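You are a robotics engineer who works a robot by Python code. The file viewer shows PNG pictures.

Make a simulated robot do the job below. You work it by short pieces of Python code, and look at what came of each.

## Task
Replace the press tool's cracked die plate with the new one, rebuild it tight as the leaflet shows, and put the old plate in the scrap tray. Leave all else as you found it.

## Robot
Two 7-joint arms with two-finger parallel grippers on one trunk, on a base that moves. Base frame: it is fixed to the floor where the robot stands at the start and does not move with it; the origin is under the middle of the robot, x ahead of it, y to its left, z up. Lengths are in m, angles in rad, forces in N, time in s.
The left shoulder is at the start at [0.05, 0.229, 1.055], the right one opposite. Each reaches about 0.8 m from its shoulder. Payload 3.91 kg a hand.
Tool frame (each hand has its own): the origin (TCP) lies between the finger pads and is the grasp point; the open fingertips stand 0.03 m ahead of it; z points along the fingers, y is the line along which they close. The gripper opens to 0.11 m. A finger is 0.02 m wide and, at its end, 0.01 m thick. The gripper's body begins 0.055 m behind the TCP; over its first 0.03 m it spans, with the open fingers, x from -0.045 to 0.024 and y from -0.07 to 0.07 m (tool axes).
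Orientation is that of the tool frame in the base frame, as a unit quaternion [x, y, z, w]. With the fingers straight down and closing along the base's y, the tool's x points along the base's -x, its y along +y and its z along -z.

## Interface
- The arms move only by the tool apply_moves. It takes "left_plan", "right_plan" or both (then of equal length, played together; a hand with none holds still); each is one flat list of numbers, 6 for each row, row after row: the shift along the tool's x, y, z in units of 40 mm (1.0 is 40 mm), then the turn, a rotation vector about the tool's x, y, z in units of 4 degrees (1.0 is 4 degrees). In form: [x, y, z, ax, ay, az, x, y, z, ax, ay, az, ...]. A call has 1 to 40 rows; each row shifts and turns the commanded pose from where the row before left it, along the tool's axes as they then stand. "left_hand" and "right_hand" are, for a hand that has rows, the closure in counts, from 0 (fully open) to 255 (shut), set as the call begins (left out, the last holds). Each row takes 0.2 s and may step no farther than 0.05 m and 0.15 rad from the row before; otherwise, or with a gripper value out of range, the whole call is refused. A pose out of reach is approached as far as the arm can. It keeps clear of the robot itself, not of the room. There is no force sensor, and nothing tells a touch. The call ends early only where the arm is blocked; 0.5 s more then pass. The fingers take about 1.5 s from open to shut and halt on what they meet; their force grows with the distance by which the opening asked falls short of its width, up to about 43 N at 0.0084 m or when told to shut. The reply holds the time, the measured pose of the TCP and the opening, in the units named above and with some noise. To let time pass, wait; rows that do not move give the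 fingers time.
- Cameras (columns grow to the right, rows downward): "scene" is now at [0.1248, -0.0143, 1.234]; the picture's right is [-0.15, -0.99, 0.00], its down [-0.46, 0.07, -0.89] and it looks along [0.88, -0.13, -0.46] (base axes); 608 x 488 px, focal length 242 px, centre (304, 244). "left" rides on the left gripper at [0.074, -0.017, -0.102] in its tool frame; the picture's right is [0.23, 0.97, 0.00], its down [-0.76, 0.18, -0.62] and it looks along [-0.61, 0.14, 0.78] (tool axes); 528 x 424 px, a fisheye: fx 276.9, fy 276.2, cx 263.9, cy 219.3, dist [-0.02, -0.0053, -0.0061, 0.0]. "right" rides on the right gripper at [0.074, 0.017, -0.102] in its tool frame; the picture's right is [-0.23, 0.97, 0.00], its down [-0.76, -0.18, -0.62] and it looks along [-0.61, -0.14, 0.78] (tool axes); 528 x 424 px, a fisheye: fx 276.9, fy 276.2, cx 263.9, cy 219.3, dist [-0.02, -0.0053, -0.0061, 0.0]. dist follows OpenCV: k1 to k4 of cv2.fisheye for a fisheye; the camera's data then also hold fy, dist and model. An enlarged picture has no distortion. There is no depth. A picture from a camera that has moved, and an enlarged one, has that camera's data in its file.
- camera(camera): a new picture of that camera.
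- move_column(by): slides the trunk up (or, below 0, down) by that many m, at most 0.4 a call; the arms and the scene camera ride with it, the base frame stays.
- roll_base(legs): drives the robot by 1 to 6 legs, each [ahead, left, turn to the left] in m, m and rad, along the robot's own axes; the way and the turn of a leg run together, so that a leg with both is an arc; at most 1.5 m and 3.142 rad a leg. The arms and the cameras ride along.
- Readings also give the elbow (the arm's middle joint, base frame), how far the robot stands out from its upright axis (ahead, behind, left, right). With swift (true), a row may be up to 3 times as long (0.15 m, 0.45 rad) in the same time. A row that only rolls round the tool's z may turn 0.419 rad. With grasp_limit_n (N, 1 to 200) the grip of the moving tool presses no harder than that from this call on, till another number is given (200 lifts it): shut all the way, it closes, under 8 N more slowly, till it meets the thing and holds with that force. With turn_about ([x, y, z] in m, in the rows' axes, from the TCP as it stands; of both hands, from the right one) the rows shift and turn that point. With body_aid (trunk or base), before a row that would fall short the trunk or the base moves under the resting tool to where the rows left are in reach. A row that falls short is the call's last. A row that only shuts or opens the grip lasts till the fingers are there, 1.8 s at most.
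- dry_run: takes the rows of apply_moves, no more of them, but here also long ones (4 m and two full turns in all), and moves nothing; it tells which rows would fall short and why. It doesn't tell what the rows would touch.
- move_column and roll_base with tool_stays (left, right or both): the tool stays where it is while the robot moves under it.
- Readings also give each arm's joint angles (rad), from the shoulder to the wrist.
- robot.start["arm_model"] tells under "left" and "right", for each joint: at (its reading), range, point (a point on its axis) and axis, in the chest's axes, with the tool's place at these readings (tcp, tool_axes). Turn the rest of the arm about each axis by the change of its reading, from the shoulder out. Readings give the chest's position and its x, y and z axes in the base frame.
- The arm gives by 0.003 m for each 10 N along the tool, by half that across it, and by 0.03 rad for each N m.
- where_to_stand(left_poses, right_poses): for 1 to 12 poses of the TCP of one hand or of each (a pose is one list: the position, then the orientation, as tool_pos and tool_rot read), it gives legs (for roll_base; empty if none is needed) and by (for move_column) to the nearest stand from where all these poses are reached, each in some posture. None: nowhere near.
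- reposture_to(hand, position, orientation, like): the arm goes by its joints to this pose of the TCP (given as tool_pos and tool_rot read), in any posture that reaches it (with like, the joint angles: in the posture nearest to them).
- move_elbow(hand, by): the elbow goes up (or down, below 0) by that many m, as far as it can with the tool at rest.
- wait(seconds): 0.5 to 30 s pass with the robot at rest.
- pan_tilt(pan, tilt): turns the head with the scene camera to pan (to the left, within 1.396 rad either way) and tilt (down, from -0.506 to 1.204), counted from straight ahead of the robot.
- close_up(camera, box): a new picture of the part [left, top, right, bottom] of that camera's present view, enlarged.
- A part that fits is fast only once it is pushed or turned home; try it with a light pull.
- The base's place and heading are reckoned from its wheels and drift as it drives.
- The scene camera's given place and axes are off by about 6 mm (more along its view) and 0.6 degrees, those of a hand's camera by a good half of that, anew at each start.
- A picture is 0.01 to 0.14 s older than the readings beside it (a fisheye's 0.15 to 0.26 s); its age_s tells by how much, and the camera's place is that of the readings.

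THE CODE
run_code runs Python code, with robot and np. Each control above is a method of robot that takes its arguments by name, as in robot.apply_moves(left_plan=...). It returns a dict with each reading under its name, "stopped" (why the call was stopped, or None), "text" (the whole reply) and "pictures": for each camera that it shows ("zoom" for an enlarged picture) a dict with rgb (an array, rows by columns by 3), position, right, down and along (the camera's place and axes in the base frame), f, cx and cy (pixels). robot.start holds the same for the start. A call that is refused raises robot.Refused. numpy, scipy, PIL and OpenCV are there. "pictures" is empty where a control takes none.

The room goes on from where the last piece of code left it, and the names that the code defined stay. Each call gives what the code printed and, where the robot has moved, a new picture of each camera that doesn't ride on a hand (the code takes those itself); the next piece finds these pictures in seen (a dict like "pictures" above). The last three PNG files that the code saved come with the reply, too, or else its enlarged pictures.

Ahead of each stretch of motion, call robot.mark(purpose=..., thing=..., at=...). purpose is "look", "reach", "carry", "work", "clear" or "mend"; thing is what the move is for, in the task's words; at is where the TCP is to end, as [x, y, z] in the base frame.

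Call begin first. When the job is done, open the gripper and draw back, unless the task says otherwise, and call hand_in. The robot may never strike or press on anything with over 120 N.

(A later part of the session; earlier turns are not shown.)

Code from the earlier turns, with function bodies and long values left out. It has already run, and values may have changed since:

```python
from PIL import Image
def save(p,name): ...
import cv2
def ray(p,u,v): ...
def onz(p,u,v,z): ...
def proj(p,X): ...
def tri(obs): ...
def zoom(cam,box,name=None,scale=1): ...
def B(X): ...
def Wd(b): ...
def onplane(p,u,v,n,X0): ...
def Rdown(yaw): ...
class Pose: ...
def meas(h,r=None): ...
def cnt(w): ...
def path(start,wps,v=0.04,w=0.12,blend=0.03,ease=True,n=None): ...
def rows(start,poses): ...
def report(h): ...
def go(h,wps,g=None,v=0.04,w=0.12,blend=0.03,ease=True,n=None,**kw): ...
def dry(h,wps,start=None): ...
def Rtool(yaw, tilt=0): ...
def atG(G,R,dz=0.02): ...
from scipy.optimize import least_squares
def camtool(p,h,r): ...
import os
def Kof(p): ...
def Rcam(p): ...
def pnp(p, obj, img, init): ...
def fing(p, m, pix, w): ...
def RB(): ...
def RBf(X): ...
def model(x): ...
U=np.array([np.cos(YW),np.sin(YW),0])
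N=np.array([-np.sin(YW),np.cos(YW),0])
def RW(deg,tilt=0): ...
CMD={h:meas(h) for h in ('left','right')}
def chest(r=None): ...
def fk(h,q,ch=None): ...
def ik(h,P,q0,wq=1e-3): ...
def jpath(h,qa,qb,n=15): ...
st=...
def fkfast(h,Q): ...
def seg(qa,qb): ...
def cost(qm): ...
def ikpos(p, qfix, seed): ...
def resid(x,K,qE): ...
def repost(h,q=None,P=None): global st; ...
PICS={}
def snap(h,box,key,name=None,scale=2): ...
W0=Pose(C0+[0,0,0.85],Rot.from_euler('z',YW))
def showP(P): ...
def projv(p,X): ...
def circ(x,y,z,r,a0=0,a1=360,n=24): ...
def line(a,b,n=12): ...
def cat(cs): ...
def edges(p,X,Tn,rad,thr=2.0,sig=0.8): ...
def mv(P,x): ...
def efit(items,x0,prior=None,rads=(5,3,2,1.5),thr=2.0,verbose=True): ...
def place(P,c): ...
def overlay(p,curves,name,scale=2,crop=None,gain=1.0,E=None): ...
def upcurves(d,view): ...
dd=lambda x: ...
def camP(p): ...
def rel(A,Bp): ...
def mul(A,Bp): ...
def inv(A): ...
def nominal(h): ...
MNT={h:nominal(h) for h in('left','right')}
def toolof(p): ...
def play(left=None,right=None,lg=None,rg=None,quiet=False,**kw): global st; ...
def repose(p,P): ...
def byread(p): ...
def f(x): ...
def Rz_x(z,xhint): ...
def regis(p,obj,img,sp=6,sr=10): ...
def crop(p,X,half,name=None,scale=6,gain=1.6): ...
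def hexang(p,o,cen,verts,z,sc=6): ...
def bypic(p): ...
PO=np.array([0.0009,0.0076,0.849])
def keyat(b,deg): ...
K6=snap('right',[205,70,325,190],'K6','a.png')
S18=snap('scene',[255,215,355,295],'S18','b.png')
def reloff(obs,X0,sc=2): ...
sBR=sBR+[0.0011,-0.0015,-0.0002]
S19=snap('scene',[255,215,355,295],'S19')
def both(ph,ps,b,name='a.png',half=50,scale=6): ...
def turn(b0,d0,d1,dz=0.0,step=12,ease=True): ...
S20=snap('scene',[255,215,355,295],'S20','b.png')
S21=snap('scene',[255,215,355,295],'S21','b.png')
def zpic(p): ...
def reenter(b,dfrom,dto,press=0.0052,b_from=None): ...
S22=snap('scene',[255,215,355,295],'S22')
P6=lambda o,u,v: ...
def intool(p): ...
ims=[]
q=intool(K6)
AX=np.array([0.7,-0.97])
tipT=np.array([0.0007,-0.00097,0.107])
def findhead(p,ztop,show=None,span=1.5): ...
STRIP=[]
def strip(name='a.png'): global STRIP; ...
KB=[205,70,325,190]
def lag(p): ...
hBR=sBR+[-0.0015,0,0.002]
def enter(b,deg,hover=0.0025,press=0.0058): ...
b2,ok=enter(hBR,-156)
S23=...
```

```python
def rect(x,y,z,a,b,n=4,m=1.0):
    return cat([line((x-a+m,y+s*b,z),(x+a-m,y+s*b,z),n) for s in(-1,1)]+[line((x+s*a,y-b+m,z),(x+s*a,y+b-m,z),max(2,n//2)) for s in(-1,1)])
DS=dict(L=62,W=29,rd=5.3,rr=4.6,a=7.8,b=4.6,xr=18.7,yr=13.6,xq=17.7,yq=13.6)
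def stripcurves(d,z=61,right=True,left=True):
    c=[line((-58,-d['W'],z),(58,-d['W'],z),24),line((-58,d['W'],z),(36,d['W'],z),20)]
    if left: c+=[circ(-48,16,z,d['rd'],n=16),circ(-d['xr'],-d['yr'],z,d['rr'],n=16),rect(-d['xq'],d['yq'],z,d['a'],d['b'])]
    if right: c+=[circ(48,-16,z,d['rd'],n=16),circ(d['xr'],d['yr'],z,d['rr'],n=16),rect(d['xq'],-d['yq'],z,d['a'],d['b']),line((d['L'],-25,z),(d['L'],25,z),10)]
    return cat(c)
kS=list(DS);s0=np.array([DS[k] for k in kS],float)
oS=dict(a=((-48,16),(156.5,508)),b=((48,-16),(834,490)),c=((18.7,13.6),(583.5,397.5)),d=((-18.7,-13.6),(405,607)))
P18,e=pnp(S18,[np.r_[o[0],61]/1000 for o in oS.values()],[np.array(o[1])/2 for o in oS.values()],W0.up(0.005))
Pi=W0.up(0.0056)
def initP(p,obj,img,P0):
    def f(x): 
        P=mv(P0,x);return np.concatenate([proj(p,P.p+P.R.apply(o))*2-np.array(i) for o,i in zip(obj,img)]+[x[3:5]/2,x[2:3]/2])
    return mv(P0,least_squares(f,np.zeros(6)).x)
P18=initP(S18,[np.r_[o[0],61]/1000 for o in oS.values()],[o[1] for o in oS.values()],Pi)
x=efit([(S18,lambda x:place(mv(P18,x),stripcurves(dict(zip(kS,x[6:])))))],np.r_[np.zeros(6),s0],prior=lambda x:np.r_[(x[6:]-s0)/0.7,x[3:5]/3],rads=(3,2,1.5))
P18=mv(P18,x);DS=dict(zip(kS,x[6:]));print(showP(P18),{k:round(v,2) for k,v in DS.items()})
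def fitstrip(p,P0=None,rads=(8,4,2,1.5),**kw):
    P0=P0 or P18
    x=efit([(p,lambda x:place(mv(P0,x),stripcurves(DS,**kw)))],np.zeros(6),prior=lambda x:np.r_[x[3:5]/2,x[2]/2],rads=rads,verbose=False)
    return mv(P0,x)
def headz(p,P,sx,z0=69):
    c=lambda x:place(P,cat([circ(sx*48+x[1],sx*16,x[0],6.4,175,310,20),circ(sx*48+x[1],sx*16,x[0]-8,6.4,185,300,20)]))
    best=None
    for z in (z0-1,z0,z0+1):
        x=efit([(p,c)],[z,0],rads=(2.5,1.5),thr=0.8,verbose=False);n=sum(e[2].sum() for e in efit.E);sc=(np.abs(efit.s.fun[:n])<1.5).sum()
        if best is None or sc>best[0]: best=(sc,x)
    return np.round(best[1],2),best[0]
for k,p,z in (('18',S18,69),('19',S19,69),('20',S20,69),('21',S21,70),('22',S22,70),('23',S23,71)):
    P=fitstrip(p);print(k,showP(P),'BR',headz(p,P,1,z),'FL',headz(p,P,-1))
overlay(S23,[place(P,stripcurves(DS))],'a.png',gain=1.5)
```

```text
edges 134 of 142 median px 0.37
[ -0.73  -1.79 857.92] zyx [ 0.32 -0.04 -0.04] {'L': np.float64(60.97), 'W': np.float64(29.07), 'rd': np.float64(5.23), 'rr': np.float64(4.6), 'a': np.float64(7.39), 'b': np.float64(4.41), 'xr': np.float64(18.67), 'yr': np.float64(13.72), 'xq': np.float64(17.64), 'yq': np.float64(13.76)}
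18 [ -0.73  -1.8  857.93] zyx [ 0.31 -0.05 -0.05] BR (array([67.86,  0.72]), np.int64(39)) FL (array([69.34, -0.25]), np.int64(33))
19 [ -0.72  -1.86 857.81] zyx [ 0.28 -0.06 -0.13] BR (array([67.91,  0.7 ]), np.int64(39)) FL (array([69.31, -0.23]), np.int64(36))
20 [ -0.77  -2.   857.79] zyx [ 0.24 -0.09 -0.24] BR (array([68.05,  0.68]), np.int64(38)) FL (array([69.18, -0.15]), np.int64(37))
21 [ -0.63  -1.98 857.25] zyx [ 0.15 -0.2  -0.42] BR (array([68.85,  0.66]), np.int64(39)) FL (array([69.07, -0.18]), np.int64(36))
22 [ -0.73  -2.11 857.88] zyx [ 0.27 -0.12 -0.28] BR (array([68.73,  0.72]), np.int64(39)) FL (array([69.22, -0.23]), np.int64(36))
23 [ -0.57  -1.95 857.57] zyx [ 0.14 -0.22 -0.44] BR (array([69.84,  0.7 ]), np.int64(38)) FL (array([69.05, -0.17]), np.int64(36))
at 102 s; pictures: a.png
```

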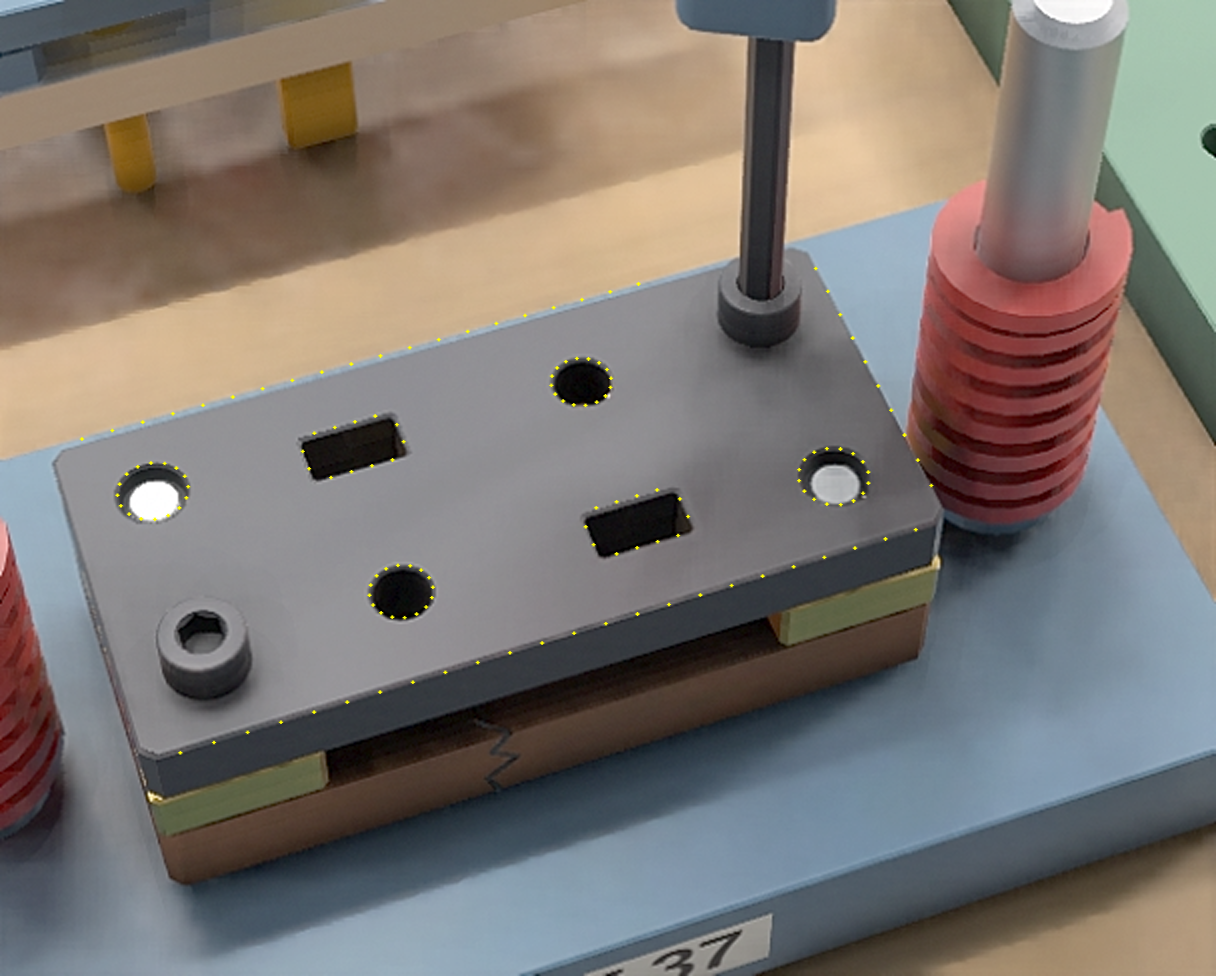

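```python
def backto(b,dfrom,dto,hover=0.0025):
    b=np.array(b)
    ps=[keyat(b+[0,0,-0.001],dfrom),keyat(b+[0,0,0.0035],dfrom)]
    ps+=turn(b+[0,0,0.0035],dfrom,dto,dz=hover-0.0035,step=23)
    ps+=[ps[-1]]*2
    play(right=ps,quiet=True)
SB=[255,215,355,295]
def height(sx,z0):
    s=snap('scene',SB,'Sx');P=fitstrip(s);return headz(s,P,sx,z0)
hBR=b2+[0,0,0.001];hz=69.84;nBR=2
robot.mark(purpose='work',thing='back right screw, with the hex key',at=list(keyat(hBR-[0,0,0.005],152).p))
for i in range(3):
    backto(hBR,152,-156)
    b2,ok=enter(hBR,-156)
    if not ok: break
    play(right=turn(b2-[0,0,0.0058],-156,152,dz=0.001,step=22),quiet=True);nBR+=1
    h,sc=height(1,hz+0.7);print('stroke',nBR,'head',h,sc)
    rise=h[0]-hz;hz=h[0];hBR=b2+[0,0,rise/1000]
    if rise<0.7: break
strip();save(PICS['Sx'],'b.png')
```

```text
hover offset [-0.32 -0.82] score 45 lag 1.9 age 0.178
 in: offset [0.4 0.2] score 45 lag 2.6 ok True t 107.5
stroke 3 head [70.7   0.72] 30
 hover offset [ 0.35 -0.38] score 46 lag 1.1 age 0.158
 in: offset [0.01 0.25] score 44 lag 3.3 ok True t 115.9
stroke 4 head [72.43  0.53] 26
 hover offset [0.06 0.49] score 40 lag 1.6 age 0.155
 in: offset [0.05 0.31] score 43 lag 1.4 ok True t 124.3
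stroke 5 head [72.99  0.6 ] 32
at 128 s; pictures: scene, _t.png, a.png, b.png
```

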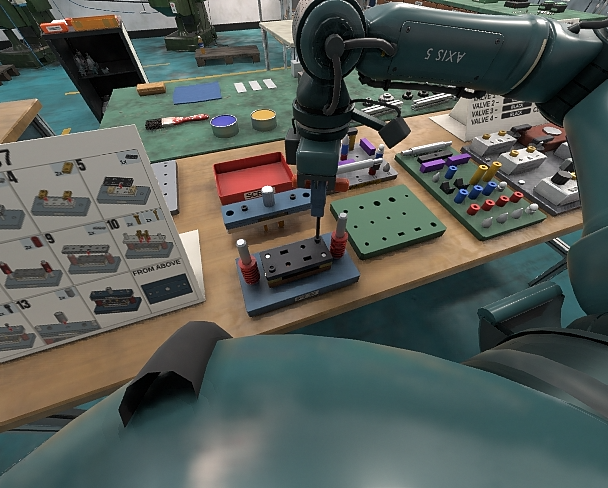

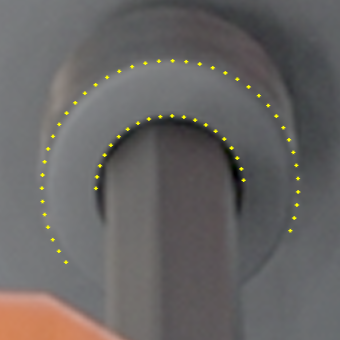

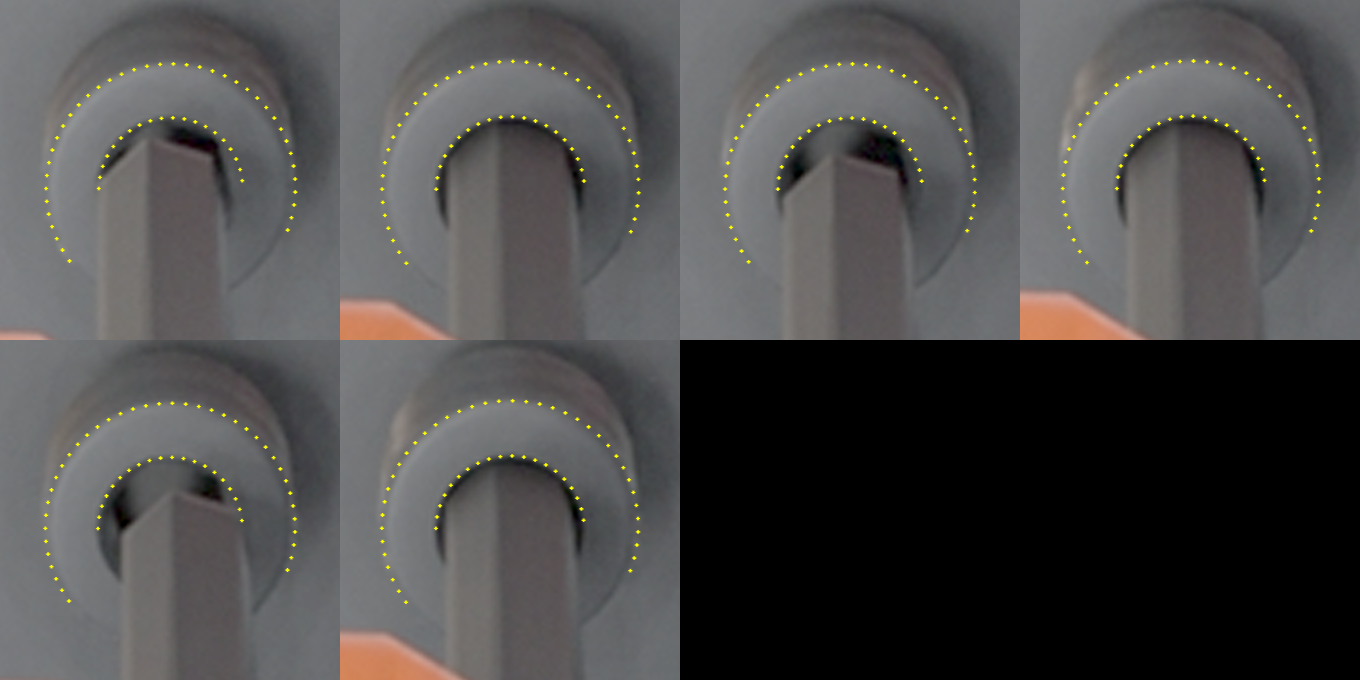

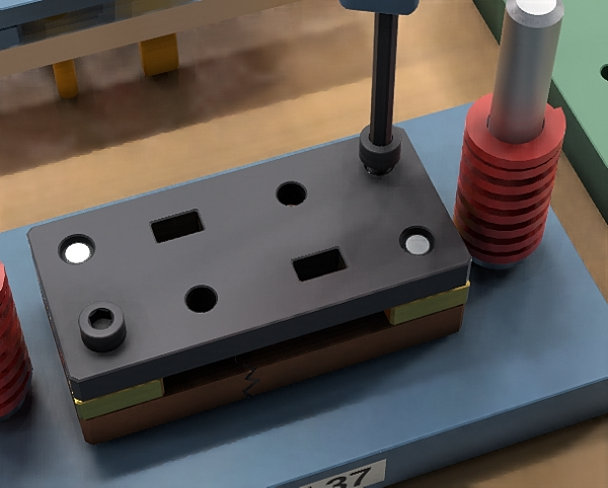

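```python
def findhead(p,ztop,show=None,span=1.5):
    q=intool(p)
    def cv(x): return cat([circ(x[0],x[1],ztop,6.4,-115,125,40),circ(x[0],x[1],ztop,3.7,-80,100,20)])
    best=None
    for dx in (-span,0,span):
        for dy in (-span,0,span):
            x=efit([(q,cv)],[AX[0]+dx,AX[1]+dy],rads=(4,2.5,1.5),thr=0.8,verbose=False)
            n=sum(e[2].sum() for e in efit.E);sc=(np.abs(efit.s.fun[:n])<2).sum()
            if best is None or sc>best[0]: best=(sc,x)
    sc,x=best
    u,v=proj(q,[x[0]/1000,x[1]/1000,ztop/1000]);STRIP.append(ovl(q,[cv(x)],3,[int(3*u-125),int(3*v-145),int(3*u+125),int(3*v+105)],2))
    return x,sc
def ovl(p,curves,scale=2,crop=None,gain=1.0):
    im=p['rgb']
    if gain!=1: im=(255*(im/255.)**(1/gain)).astype(np.uint8)
    im=cv2.resize(im,None,fx=scale,fy=scale,interpolation=cv2.INTER_CUBIC).copy()
    cols=[(255,255,0),(0,255,0),(255,0,255),(0,255,255)]
    for j,c in enumerate(curves):
        X=c[0] if isinstance(c,tuple) else np.atleast_2d(c)
        for u,v in projv(p,X)*scale-0.5:
            if abs(u)<1e4 and abs(v)<1e4: cv2.circle(im,(int(round(u*8)),int(round(v*8))),8,cols[j%4],-1,cv2.LINE_AA,3)
    if crop: im=im[max(crop[1],0):crop[3],max(crop[0],0):crop[2]]
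    return im
def headpic(p,P,sx):
    u,v=proj(p,P.p+P.R.apply([sx*0.048,sx*0.016,0.069]));u=int(u*4);v=int(v*4)
    STRIP.append(ovl(p,[],4,[u-125,v-125,u+125,v+125],2))
def height(sx,z0):
    s=snap('scene',SB,'Sx');P=fitstrip(s);headpic(s,P,sx);return headz(s,P,sx,z0)
robot.mark(purpose='work',thing='back right screw, with the hex key',at=list(keyat(hBR-[0,0,0.005],152).p))
for i in range(3):
    backto(hBR,152,-156)
    b2,ok=enter(hBR,-156);STRIP.pop()
    if not ok: break
    play(right=turn(b2-[0,0,0.0058],-156,152,dz=0.001,step=22),quiet=True);nBR+=1
    h,sc=height(1,hz+0.7);print('stroke',nBR,'head',h,sc,'expected',67.87+1.03*nBR)
    rise=h[0]-hz;hz=h[0];hBR=b2+[0,0,rise/1000]
    if hz<67.87+1.03*nBR-0.6: break
strip()
```

```text
hover offset [-0.13 -1.09] score 44 lag 1.1 age 0.185
 in: offset [0.02 0.24] score 43 lag 2.1 ok True t 132.7
stroke 6 head [73.92  0.66] 35 expected 74.05000000000001
 hover offset [ 0.21 -0.04] score 38 lag 1.6 age 0.182
at 140 s; pictures: scene, a.png
```

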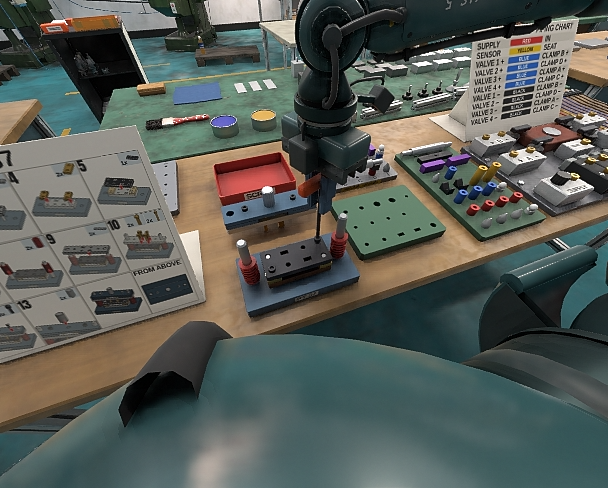

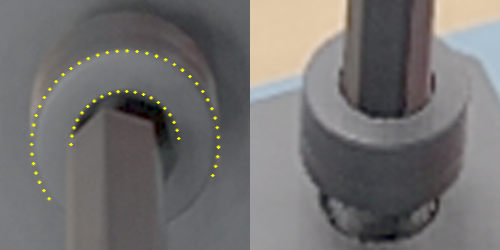

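```python
def enter(b,deg,hover=0.0025,press=0.0058,minsc=30):
    p=snap('right',KB,'Kh');x,sc=findhead(p,107+hover*1000)
    d=RW(deg).apply(np.r_[x-AX,0]/1000);d=np.array([d@U,d@N,0])
    print(' hover offset',np.round(d[:2]*1000,2),'score',sc,'lag',round(lag(p),1),end=' | ')
    if sc<minsc or np.linalg.norm(d)>0.003: return b,False
    b2=np.array(b)+d
    play(right=[keyat(b2+[0,0,z],deg) for z in (hover-0.0007,0.0003,-0.0025,-press,-press)],quiet=True)
    p=snap('right',KB,'Kin');x,sc=findhead(p,102.4,span=0.7);L=lag(p)
    ok=(L<press*1000-1.4) and np.linalg.norm(x-AX)<0.7 and sc>minsc
    print('in: offset',np.round(x-AX,2),'score',sc,'lag',round(L,1),'ok',ok,'t',st['time'])
    return b2,ok
for i in range(2):
    if i: backto(hBR,152,-156)
    b2,ok=enter(hBR,-156)
    if not ok: break
    play(right=turn(b2-[0,0,0.0058],-156,152,dz=0.001,step=22),quiet=True);nBR+=1
    h,sc=height(1,hz+0.7);print('stroke',nBR,'head',h,sc,'expected',67.87+1.02*nBR)
    rise=h[0]-hz;hz=h[0];hBR=b2+[0,0,rise/1000]
    if hz<67.87+1.02*nBR-0.6: break
strip()
```

```text
hover offset [ 0.21 -0.03] score 41 lag 1.6 | in: offset [0.36 0.3 ] score 39 lag 2.6 ok True t 141.2
stroke 7 head [73.66  0.75] 36 expected 75.01
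at 145 s; pictures: scene, a.png
```

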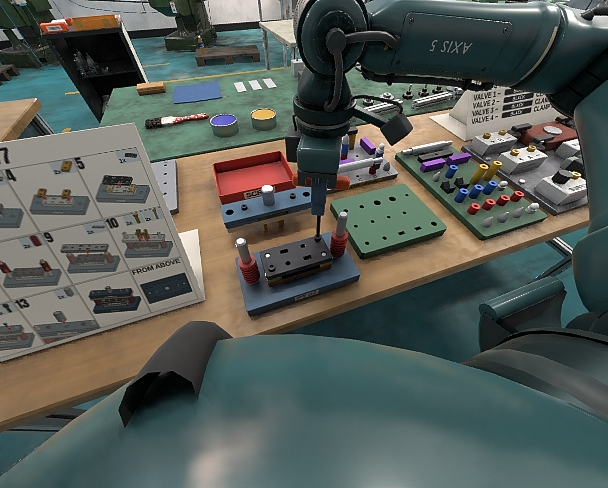

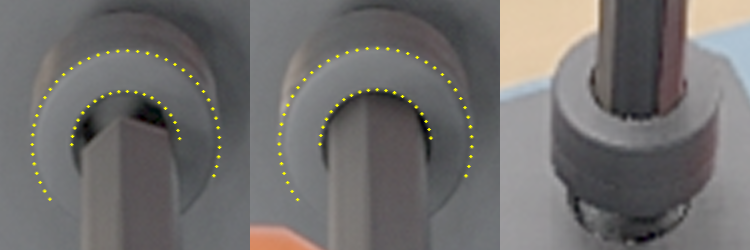

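```python
hFL=np.r_[hBR[:2]+[-0.0965,-0.0307],sBR[2]+0.001]
robot.mark(purpose='carry',thing='hex key to the front left screw',at=list(keyat(hFL,-148).p))
a=hBR+[0,0,0.006];n=15
ps=[keyat(hBR+[0,0,-0.001],152),keyat(a,152)]
for i in range(1,n+1):
    t=i/n;s_=t*t*(3-2*t);w=np.clip((i-0.5)/(n-1),0,1) if i<n else 1
    b=a+(hFL+[0,0,0.0025]-a)*[s_,s_,max(0,(t-0.5)*2)]
    ps.append(keyat(b,152-300*w))
ps+=[ps[-1]]*2
play(right=ps)
robot.mark(purpose='work',thing='front left screw, with the hex key',at=list(keyat(hFL-[0,0,0.005],152).p))
b2,ok=enter(hFL,-148)
hz=69.3;nFL=0
if ok:
    play(right=turn(b2-[0,0,0.0058],-148,-118,step=8,ease=False)+turn(b2-[0,0,0.0058],-118,152,dz=0.001,step=22));nFL+=1
    h,sc=height(-1,hz+1);print(h,sc);hz=h[0];hFL=b2+[0,0,0.001]
strip();save(PICS['Sx'],'b.png')
```

```text
Traceback (most recent call last):
  File "code76", line 11, in <module>
    play(right=ps)
    ~~~~^^^^^^^^^^
  File "code46", line 15, in play
    r=robot.apply_moves(**a); st=r
Refused: row 4 steps farther than a row can; nothing moved
at 145 s; pictures: scene
```

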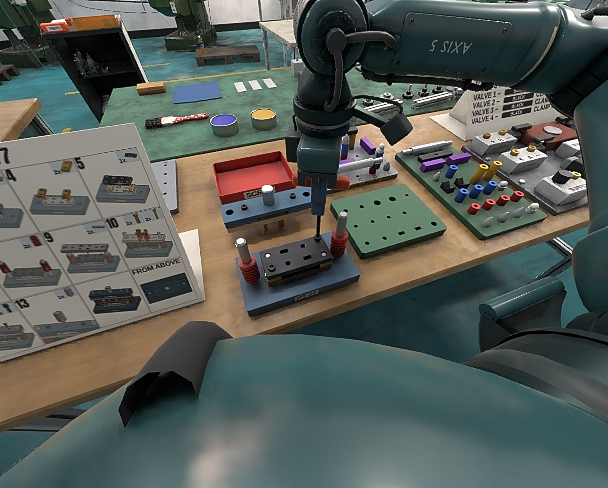

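```python
def crossto(b0,d0,b1,d1,hover=0.0025,n=6):
    zt_=max(b0[2],b1[2])+0.005;sg=np.sign(d1-d0)
    a=np.r_[b0[:2],zt_];e=np.r_[b1[:2],b1[2]+hover+0.003]
    ps=[keyat(np.array(b0)+[0,0,-0.001],d0),keyat(a,d0)];d=d0
    for i in range(1,n+1):
        t=i/n;s_=t*t*(3-2*t);d=d+sg*min(8.4,abs(d1-d))
        ps.append(keyat(a+(e-a)*[s_,s_,max(0,(t-0.5)*2)],d))
    if abs(d1-d)>1: ps+=turn(e,d,d1,dz=-0.003,step=23)
    else: ps.append(keyat(e-[0,0,0.003],d1))
    ps+=[ps[-1]]*2
    play(right=ps)
robot.mark(purpose='carry',thing='hex key to the front left screw',at=list(keyat(hFL,-148).p))
crossto(hBR,152,hFL,-148)
robot.mark(purpose='work',thing='front left screw, with the hex key',at=list(keyat(hFL-[0,0,0.005],152).p))
b2,ok=enter(hFL,-148)
hz=69.3;nFL=0
if ok:
    play(right=turn(b2-[0,0,0.0058],-148,-118,step=8,ease=False)+turn(b2-[0,0,0.0058],-118,152,dz=0.001,step=22));nFL+=1
    h,sc=height(-1,hz+1);print(h,sc);hz=h[0];hFL=b2+[0,0,0.001]
strip();save(PICS['Sx'],'b.png')
```

```text
right at [-0.0469 -0.0099  1.0295] err mm [0.8 0.7 1.2] rot err deg [-0.   -0.11 -0.11] open 0.0152 q [2.424, 0.319, -2.157, 2.053, -0.883, 1.068, 2.323] t 149.3
 hover offset [-1.09 -1.23] score 44 lag 1.3 | in: offset [-0.12  0.29] score 47 lag 2.4 ok True t 150.4
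right at [-0.0487 -0.01    1.0234] err mm [1.1 1.1 2.4] rot err deg [ 0.23 -0.28 -0.08] open 0.0152 q [1.817, 0.471, -1.545, 2.056, -1.319, 1.588, -2.628] t 154.3
[69.72 -0.19] 38
at 154 s; pictures: scene, a.png, b.png
```

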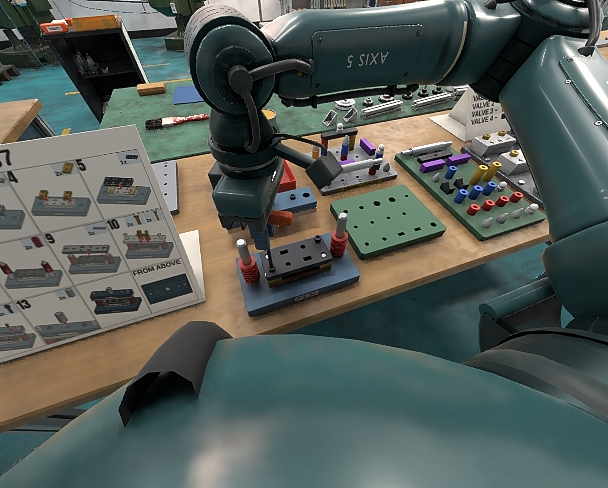

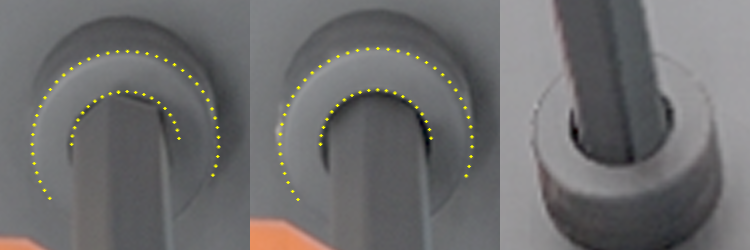

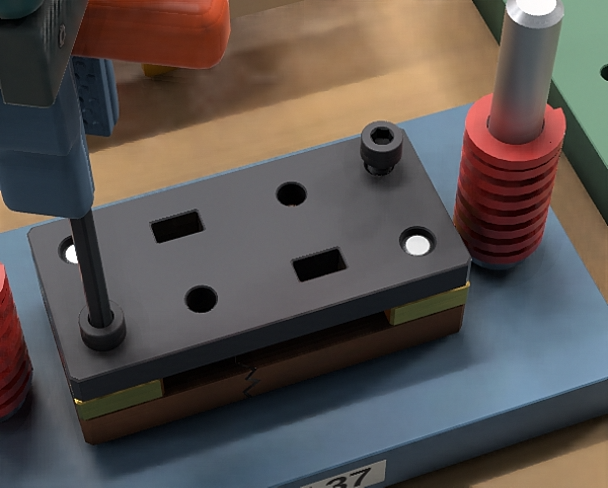

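```python
def stripcurves2(d,z=61):
    return cat([line((-58,-d['W'],z),(58,-d['W'],z),24),line((-30,d['W'],z),(36,d['W'],z),16),circ(-d['xr'],-d['yr'],z,d['rr'],n=16),rect(-d['xq'],d['yq'],z,d['a'],d['b']),circ(48,-16,z,d['rd'],n=16),circ(d['xr'],d['yr'],z,d['rr'],n=16),rect(d['xq'],-d['yq'],z,d['a'],d['b']),line((d['L'],-25,z),(d['L'],25,z),10)])
def fitstrip(p,P0=None,rads=(8,4,2,1.5)):
    P0=P0 or P18
    x=efit([(p,lambda x:place(mv(P0,x),stripcurves2(DS)))],np.zeros(6),prior=lambda x:np.r_[x[3:5]/2,x[2]/2],rads=rads,verbose=False)
    return mv(P0,x)
for k,p in (('23',S23),('now',PICS['Sx'])):
    P=fitstrip(p);print(k,headz(p,P,-1,69.5),headz(p,P,1,70 if k=='23' else 74))
robot.mark(purpose='work',thing='front left screw, with the hex key',at=list(keyat(hFL-[0,0,0.001],152).p))
for i in range(5):
    backto(hFL,152,-156)
    b2,ok=enter(hFL,-156)
    if not ok: break
    STRIP.pop()
    play(right=turn(b2-[0,0,0.0058],-156,152,dz=0.001,step=22),quiet=True);nFL+=1
    h,sc=height(-1,69+nFL);print('stroke',nFL,'head',h,sc)
    hFL=b2+[0,0,0.001]
strip()
```

```text
23 (array([69.09, -0.22]), np.int64(36)) (array([69.83,  0.7 ]), np.int64(38))
now (array([69.75, -0.26]), np.int64(37)) (array([73.6,  1.1]), np.int64(34))
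 hover offset [-0.13 -0.42] score 51 lag 0.6 | in: offset [0.02 0.38] score 52 lag 3.1 ok True t 159.3
stroke 2 head [69.72 -0.07] 32
 hover offset [ 0.32 -0.48] score 51 lag 2.5 | in: offset [0.09 0.44] score 46 lag 3.2 ok True t 167.9
stroke 3 head [70.96 -0.11] 28
 hover offset [-0.92  0.59] score 50 lag -0.0 | in: offset [0.27 0.57] score 42 lag 2.8 ok True t 176.8
stroke 4 head [72.09 -0.17] 30
 hover offset [ 0.48 -0.64] score 49 lag 0.6 | in: offset [ 1.66 -0.09] score 40 lag 3.0 ok False t 185.4
at 185 s; pictures: scene, a.png
```

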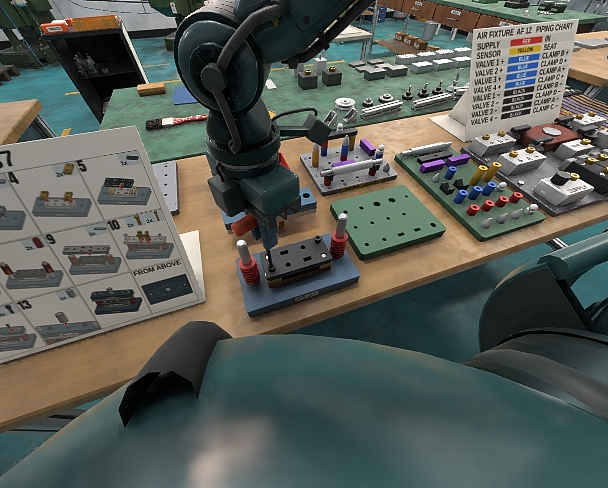

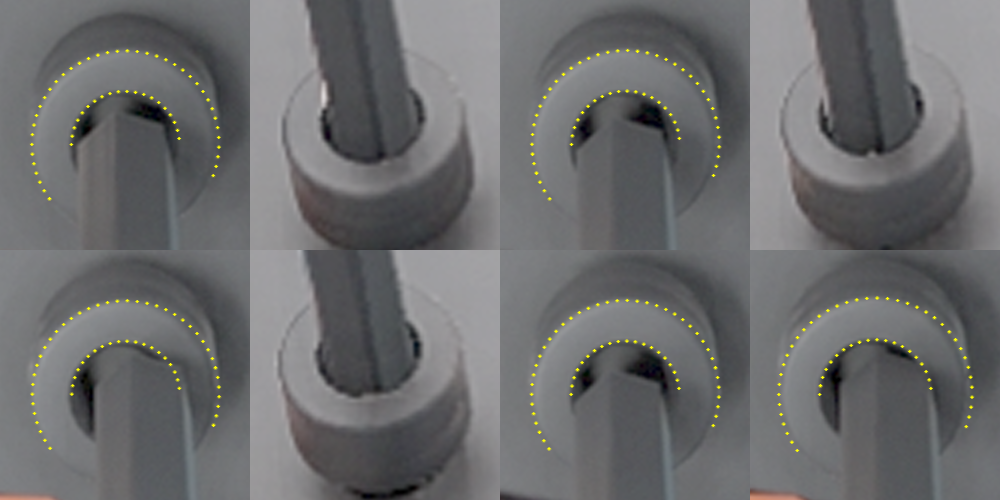

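```python
p=snap('right',KB,'Kin2','a.png',1.5);x,sc=findhead(p,102.4);print(x-AX,sc,lag(p),p['age_s']);STRIP=[]
report('right')
s=snap('scene',[235,215,315,295],'Sy','b.png',2)
```

```text
[ 1.6561 -0.0943] 40 2.990108368495892 0.181
right at [-0.0493 -0.012   1.0262] err mm [-0.1  0.8  2.2] rot err deg [ 0.26  0.32 -0.29] open 0.0152 q [2.555, 0.206, -2.293, 2.056, -0.721, 0.941, 2.335] t 185.4
at 185 s; pictures: a.png, b.png
```

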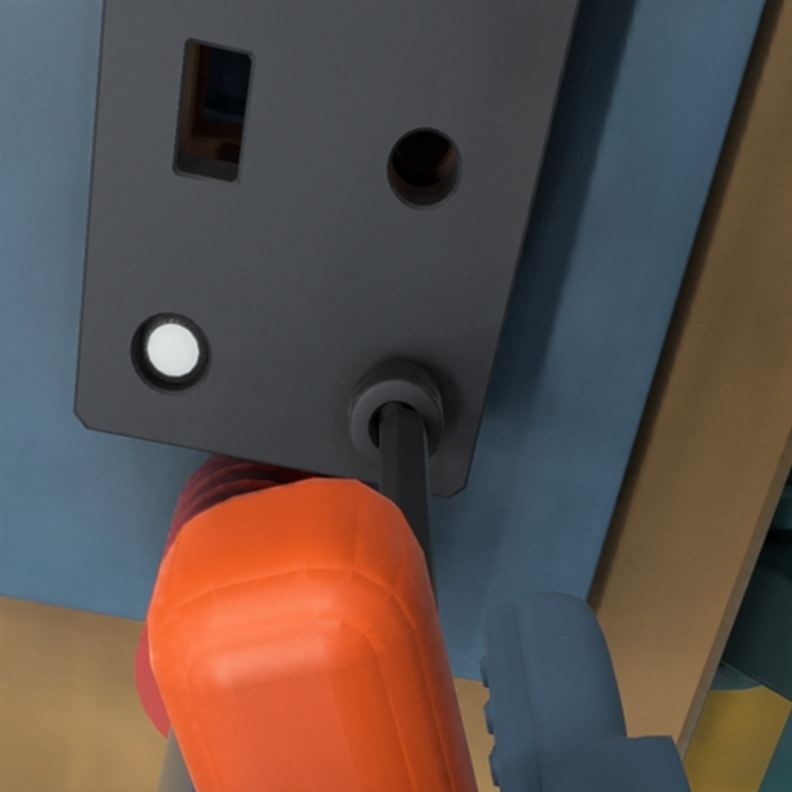

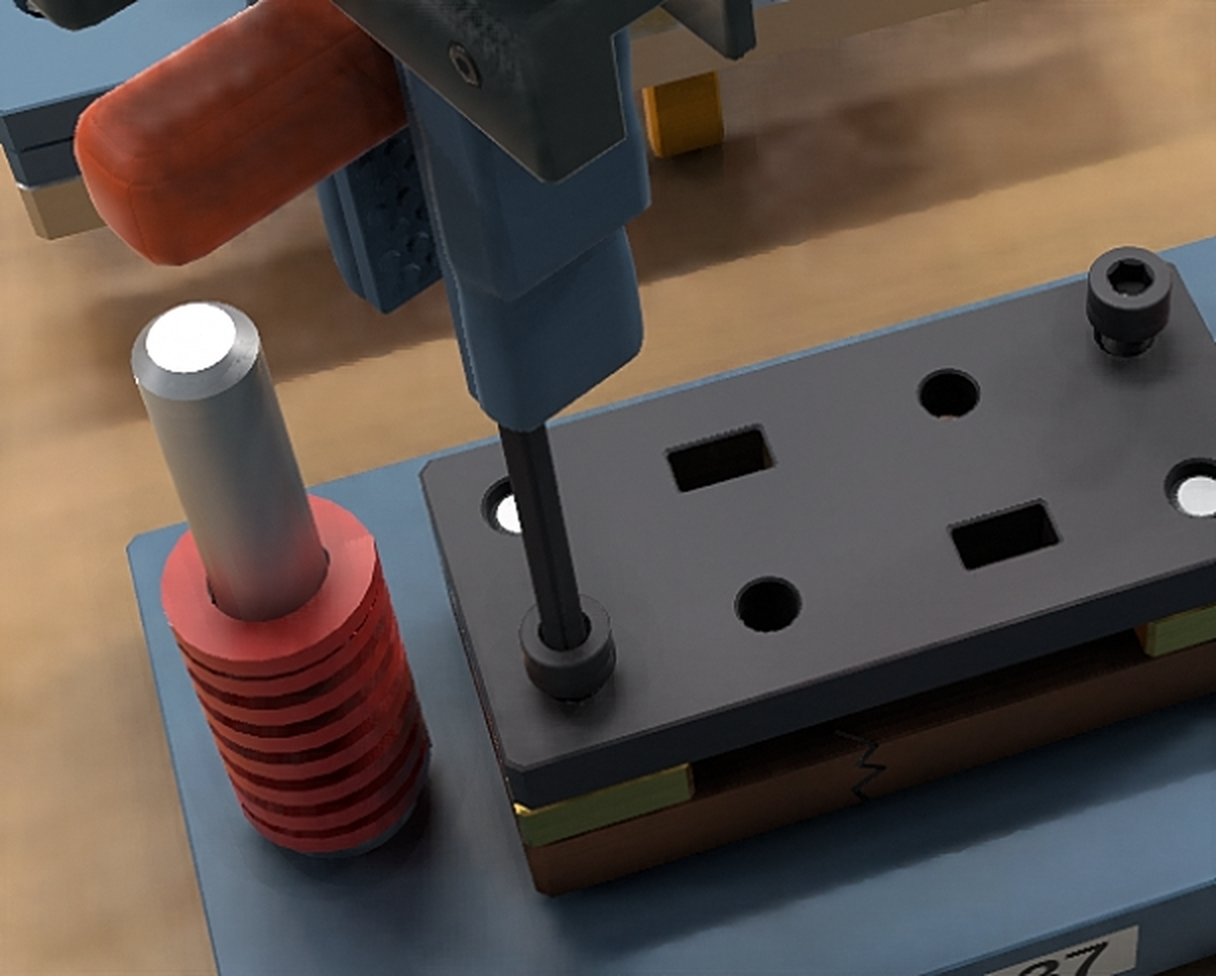

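```python
def enter(b,deg,hover=0.0025,press=0.0058,minsc=30):
    p=snap('right',KB,'Kh');x,sc=findhead(p,107+hover*1000)
    d=RW(deg).apply(np.r_[x-AX,0]/1000);d=np.array([d@U,d@N,0])
    print(' hover offset',np.round(d[:2]*1000,2),'score',sc,'lag',round(lag(p),1),end=' | ')
    if sc<minsc or np.linalg.norm(d)>0.003: return b,False
    b2=np.array(b)+d
    play(right=[keyat(b2+[0,0,z],deg) for z in (hover-0.0007,0.0003,-0.0025,-press,-press)],quiet=True)
    p=snap('right',KB,'Kin');x,sc=findhead(p,102.4,span=0.7);L=lag(p)
    ok=(L<press*1000-2.2) or ((L<press*1000-1.2) and np.linalg.norm(x-AX)<0.7 and sc>minsc)
    print('in: offset',np.round(x-AX,2),'score',sc,'lag',round(L,1),'ok',ok,'t',st['time'])
    return b2,ok
for i in range(2):
    if i:
        backto(hFL,152,-156)
        b2,ok=enter(hFL,-156)
        if not ok: break
    play(right=turn(b2-[0,0,0.0058],-156,152 if nFL<5 else 160,dz=0.001,step=22),quiet=True);nFL+=1
    h,sc=height(-1,68+nFL);print('stroke',nFL,'head',h,sc)
    hFL=b2+[0,0,0.001]
strip();save(PICS['Sx'],'b.png')
```

```text
stroke 5 head [72.8  -0.02] 30
 hover offset [-0.01 -0.47] score 45 lag 1.0 | in: offset [0.18 0.46] score 45 lag 2.2 ok True t 193.7
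stroke 6 head [73.83 -0.03] 34
at 197 s; pictures: scene, a.png, b.png
```

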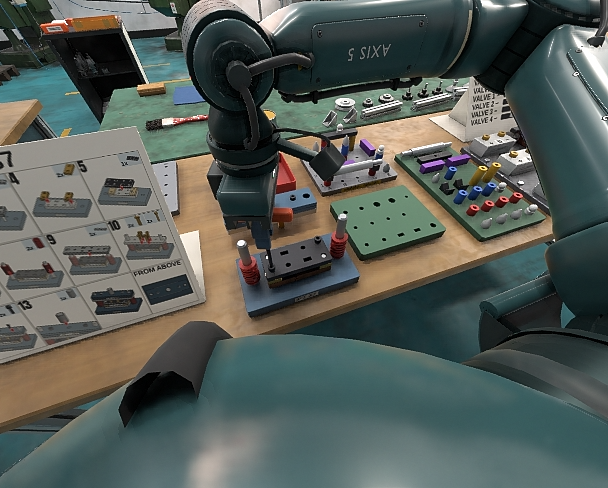

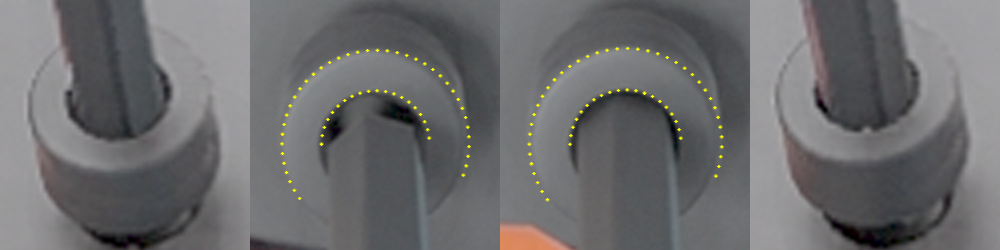

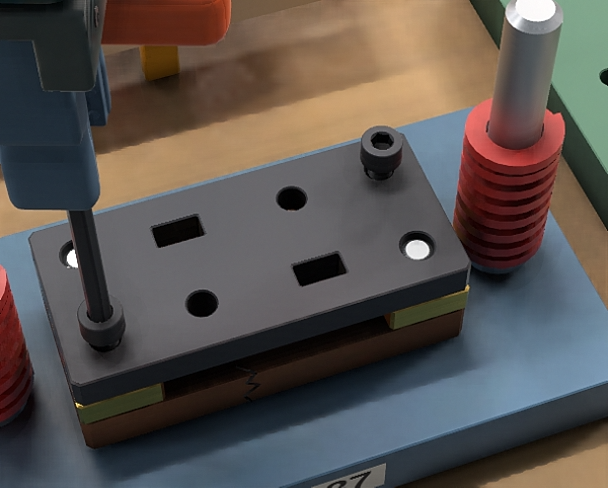

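```python
backto(hFL,160,-148)
b2,ok=enter(hFL,-148)
if ok:
    play(right=turn(b2-[0,0,0.0058],-148,152,dz=0.0008,step=22),quiet=True);nFL+=1
    h,sc=height(-1,74);print('stroke',nFL,'head',h,sc)
    hFL=b2
strip();save(PICS['Sx'],'b.png')
```

```text
hover offset [0.44 0.18] score 49 lag 1.5 | in: offset [-0.15  0.49] score 52 lag 3.0 ok True t 202.3
stroke 7 head [74.61 -0.49] 32
at 206 s; pictures: scene, a.png, b.png
```

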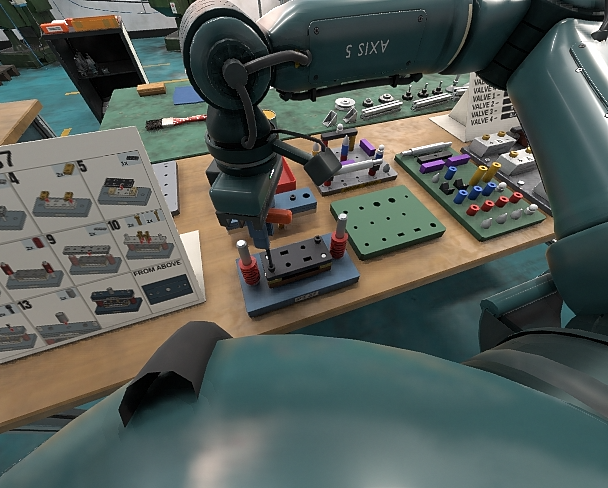

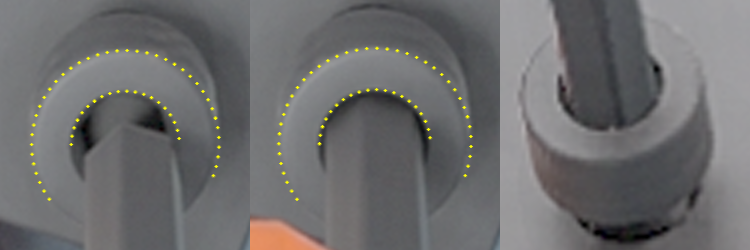

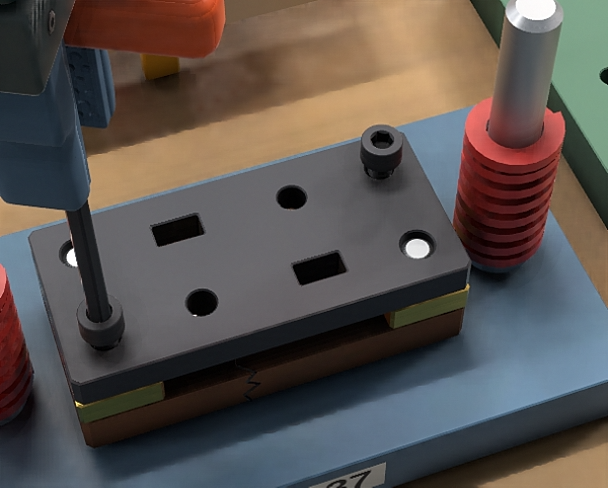

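```python
hFL_free=hFL.copy();hBR_free=hBR.copy()
kh=np.array([0.3268,0.1128,0.8735])
robot.mark(purpose='carry',thing='hex key back to the rack',at=list(keyat(kh-[0,0,0.02],90).p))
ps=[keyat(hFL+[0,0,0.0],152)]
ps+=path(ps[-1],[keyat(hFL+[0,0,0.035],150),keyat([0.03,0.035,0.99],135),keyat([0.16,0.075,0.99],115),keyat(kh+[0,0,0.05],90),keyat(kh+[0,0,0.005],90)],blend=0.03)
ps+=[ps[-1]]*2
play(right=ps)
K10=snap('right',KB,'K10','a.png',1.5)
S24=snap('scene',[380,150,450,220],'S24','b.png',1.5);
```

```text
right at [0.3254 0.1161 0.9862] err mm [-0.4  2.6  0.7] rot err deg [ 0.15  0.21 -0.25] open 0.0152 q [1.798, 1.204, -1.733, 1.559, -1.492, 1.623, -2.789] t 209.2
at 209 s; pictures: scene, a.png, b.png
```

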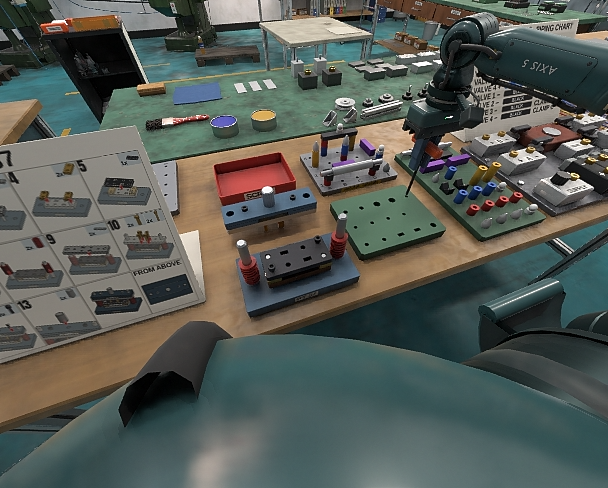

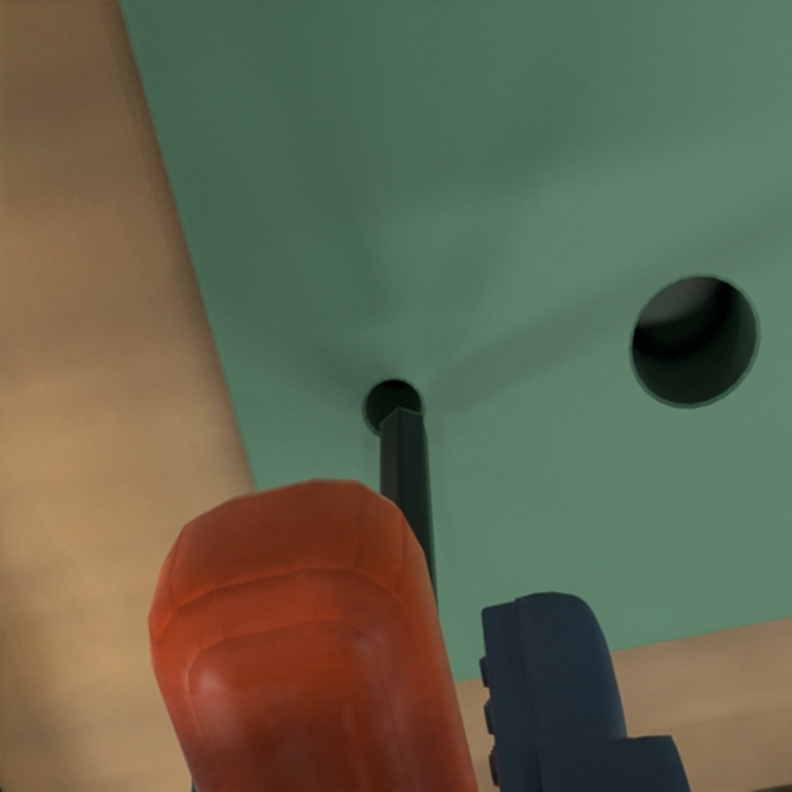

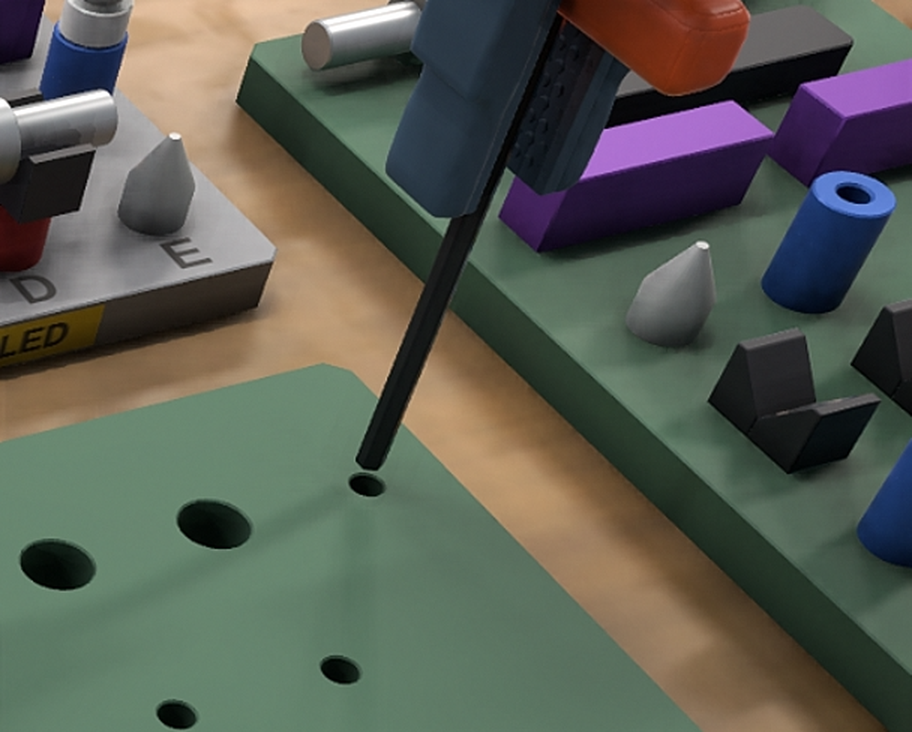

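```python
d,e=reloff([(K10,(403,432),(393,409)),(S24,(370.5,459),(367,484))],Wd(kh),sc=1.5);print(d,e)
kh2=kh+[d[0]/1000,d[1]/1000,0]
play(right=[keyat(kh2+[0,0,z],90) for z in (0.003,0.0,-0.005,-0.012,-0.018,-0.0215,-0.0215)])
p=snap('right',KB,'K11','a.png',1.5);print(lag(p))
```

```text
[ 1.2643 -0.9709 -7.3961] [0.1214 0.1188 0.2345 0.1859]
right at [0.3258 0.1157 0.9605] err mm [-1.3  3.2  1.5] rot err deg [ 0.15  0.21 -0.25] open 0.0152 q [1.745, 1.213, -1.747, 1.569, -1.511, 1.562, -2.787] t 210.7
2.155418667850739
at 211 s; pictures: scene, a.png
```

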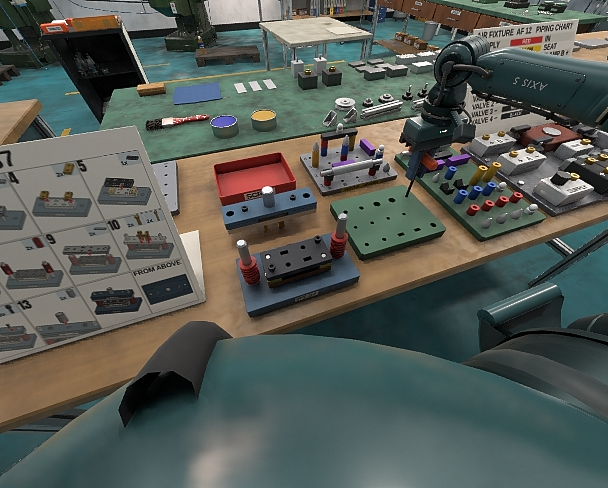

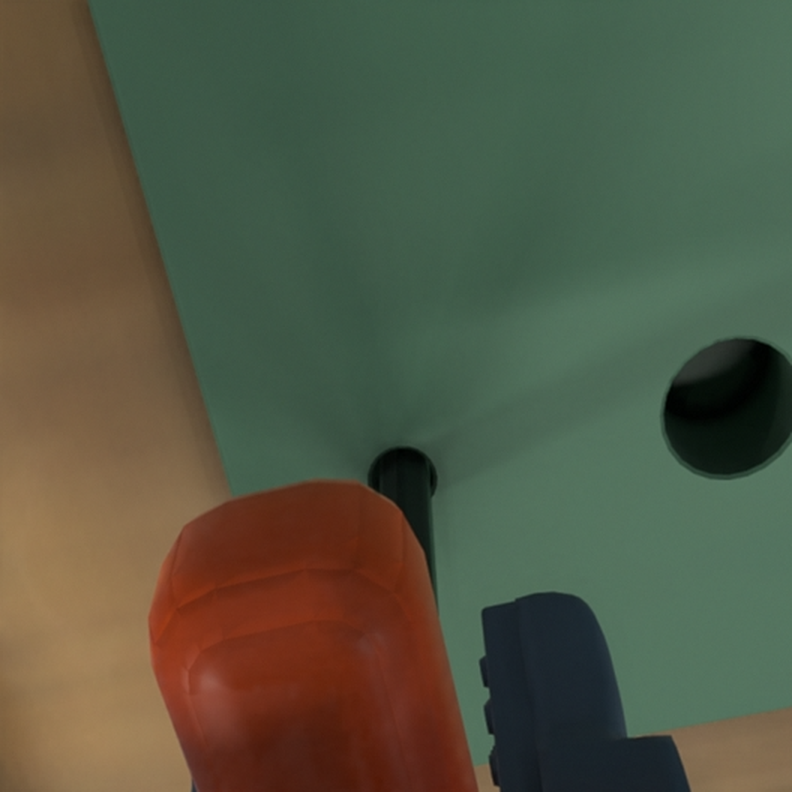

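```python
gK2=CMD['right']
robot.mark(purpose='clear',thing='hex key',at=list(gK2.up(0.075).p))
play(right=[gK2]*3,rg=cnt(0.045),quiet=True)
robot.mark(purpose='reach',thing='black stripper plate',at=list(Wd(PO+[0,0,0.075])))
ps=path(gK2,[gK2.up(0.085),Pose(Wd([0.10,0.035,1.06]),RW(15)),Pose(Wd([PO[0]-0.001,PO[1]-0.002,1.04]),RW(0)),Pose(Wd([PO[0]-0.001,PO[1]-0.002,0.975]),RW(0))],blend=0.025)
ps+=[ps[-1]]*1
play(right=ps,rg=cnt(0.08))
T1=snap('right',[130,20,400,290],'T1','a.png')
S25=snap('scene',[225,205,365,317],'S25','b.png',1.5);
```

```text
right at [-0.0021  0.0085  0.9769] err mm [-2.   2.9  1.9] rot err deg [ 0.    0.   -0.24] open 0.0802 q [1.888, 0.613, -1.796, 2.107, -1.368, 1.408, -0.117] t 216.3
at 216 s; pictures: scene, a.png, b.png
```

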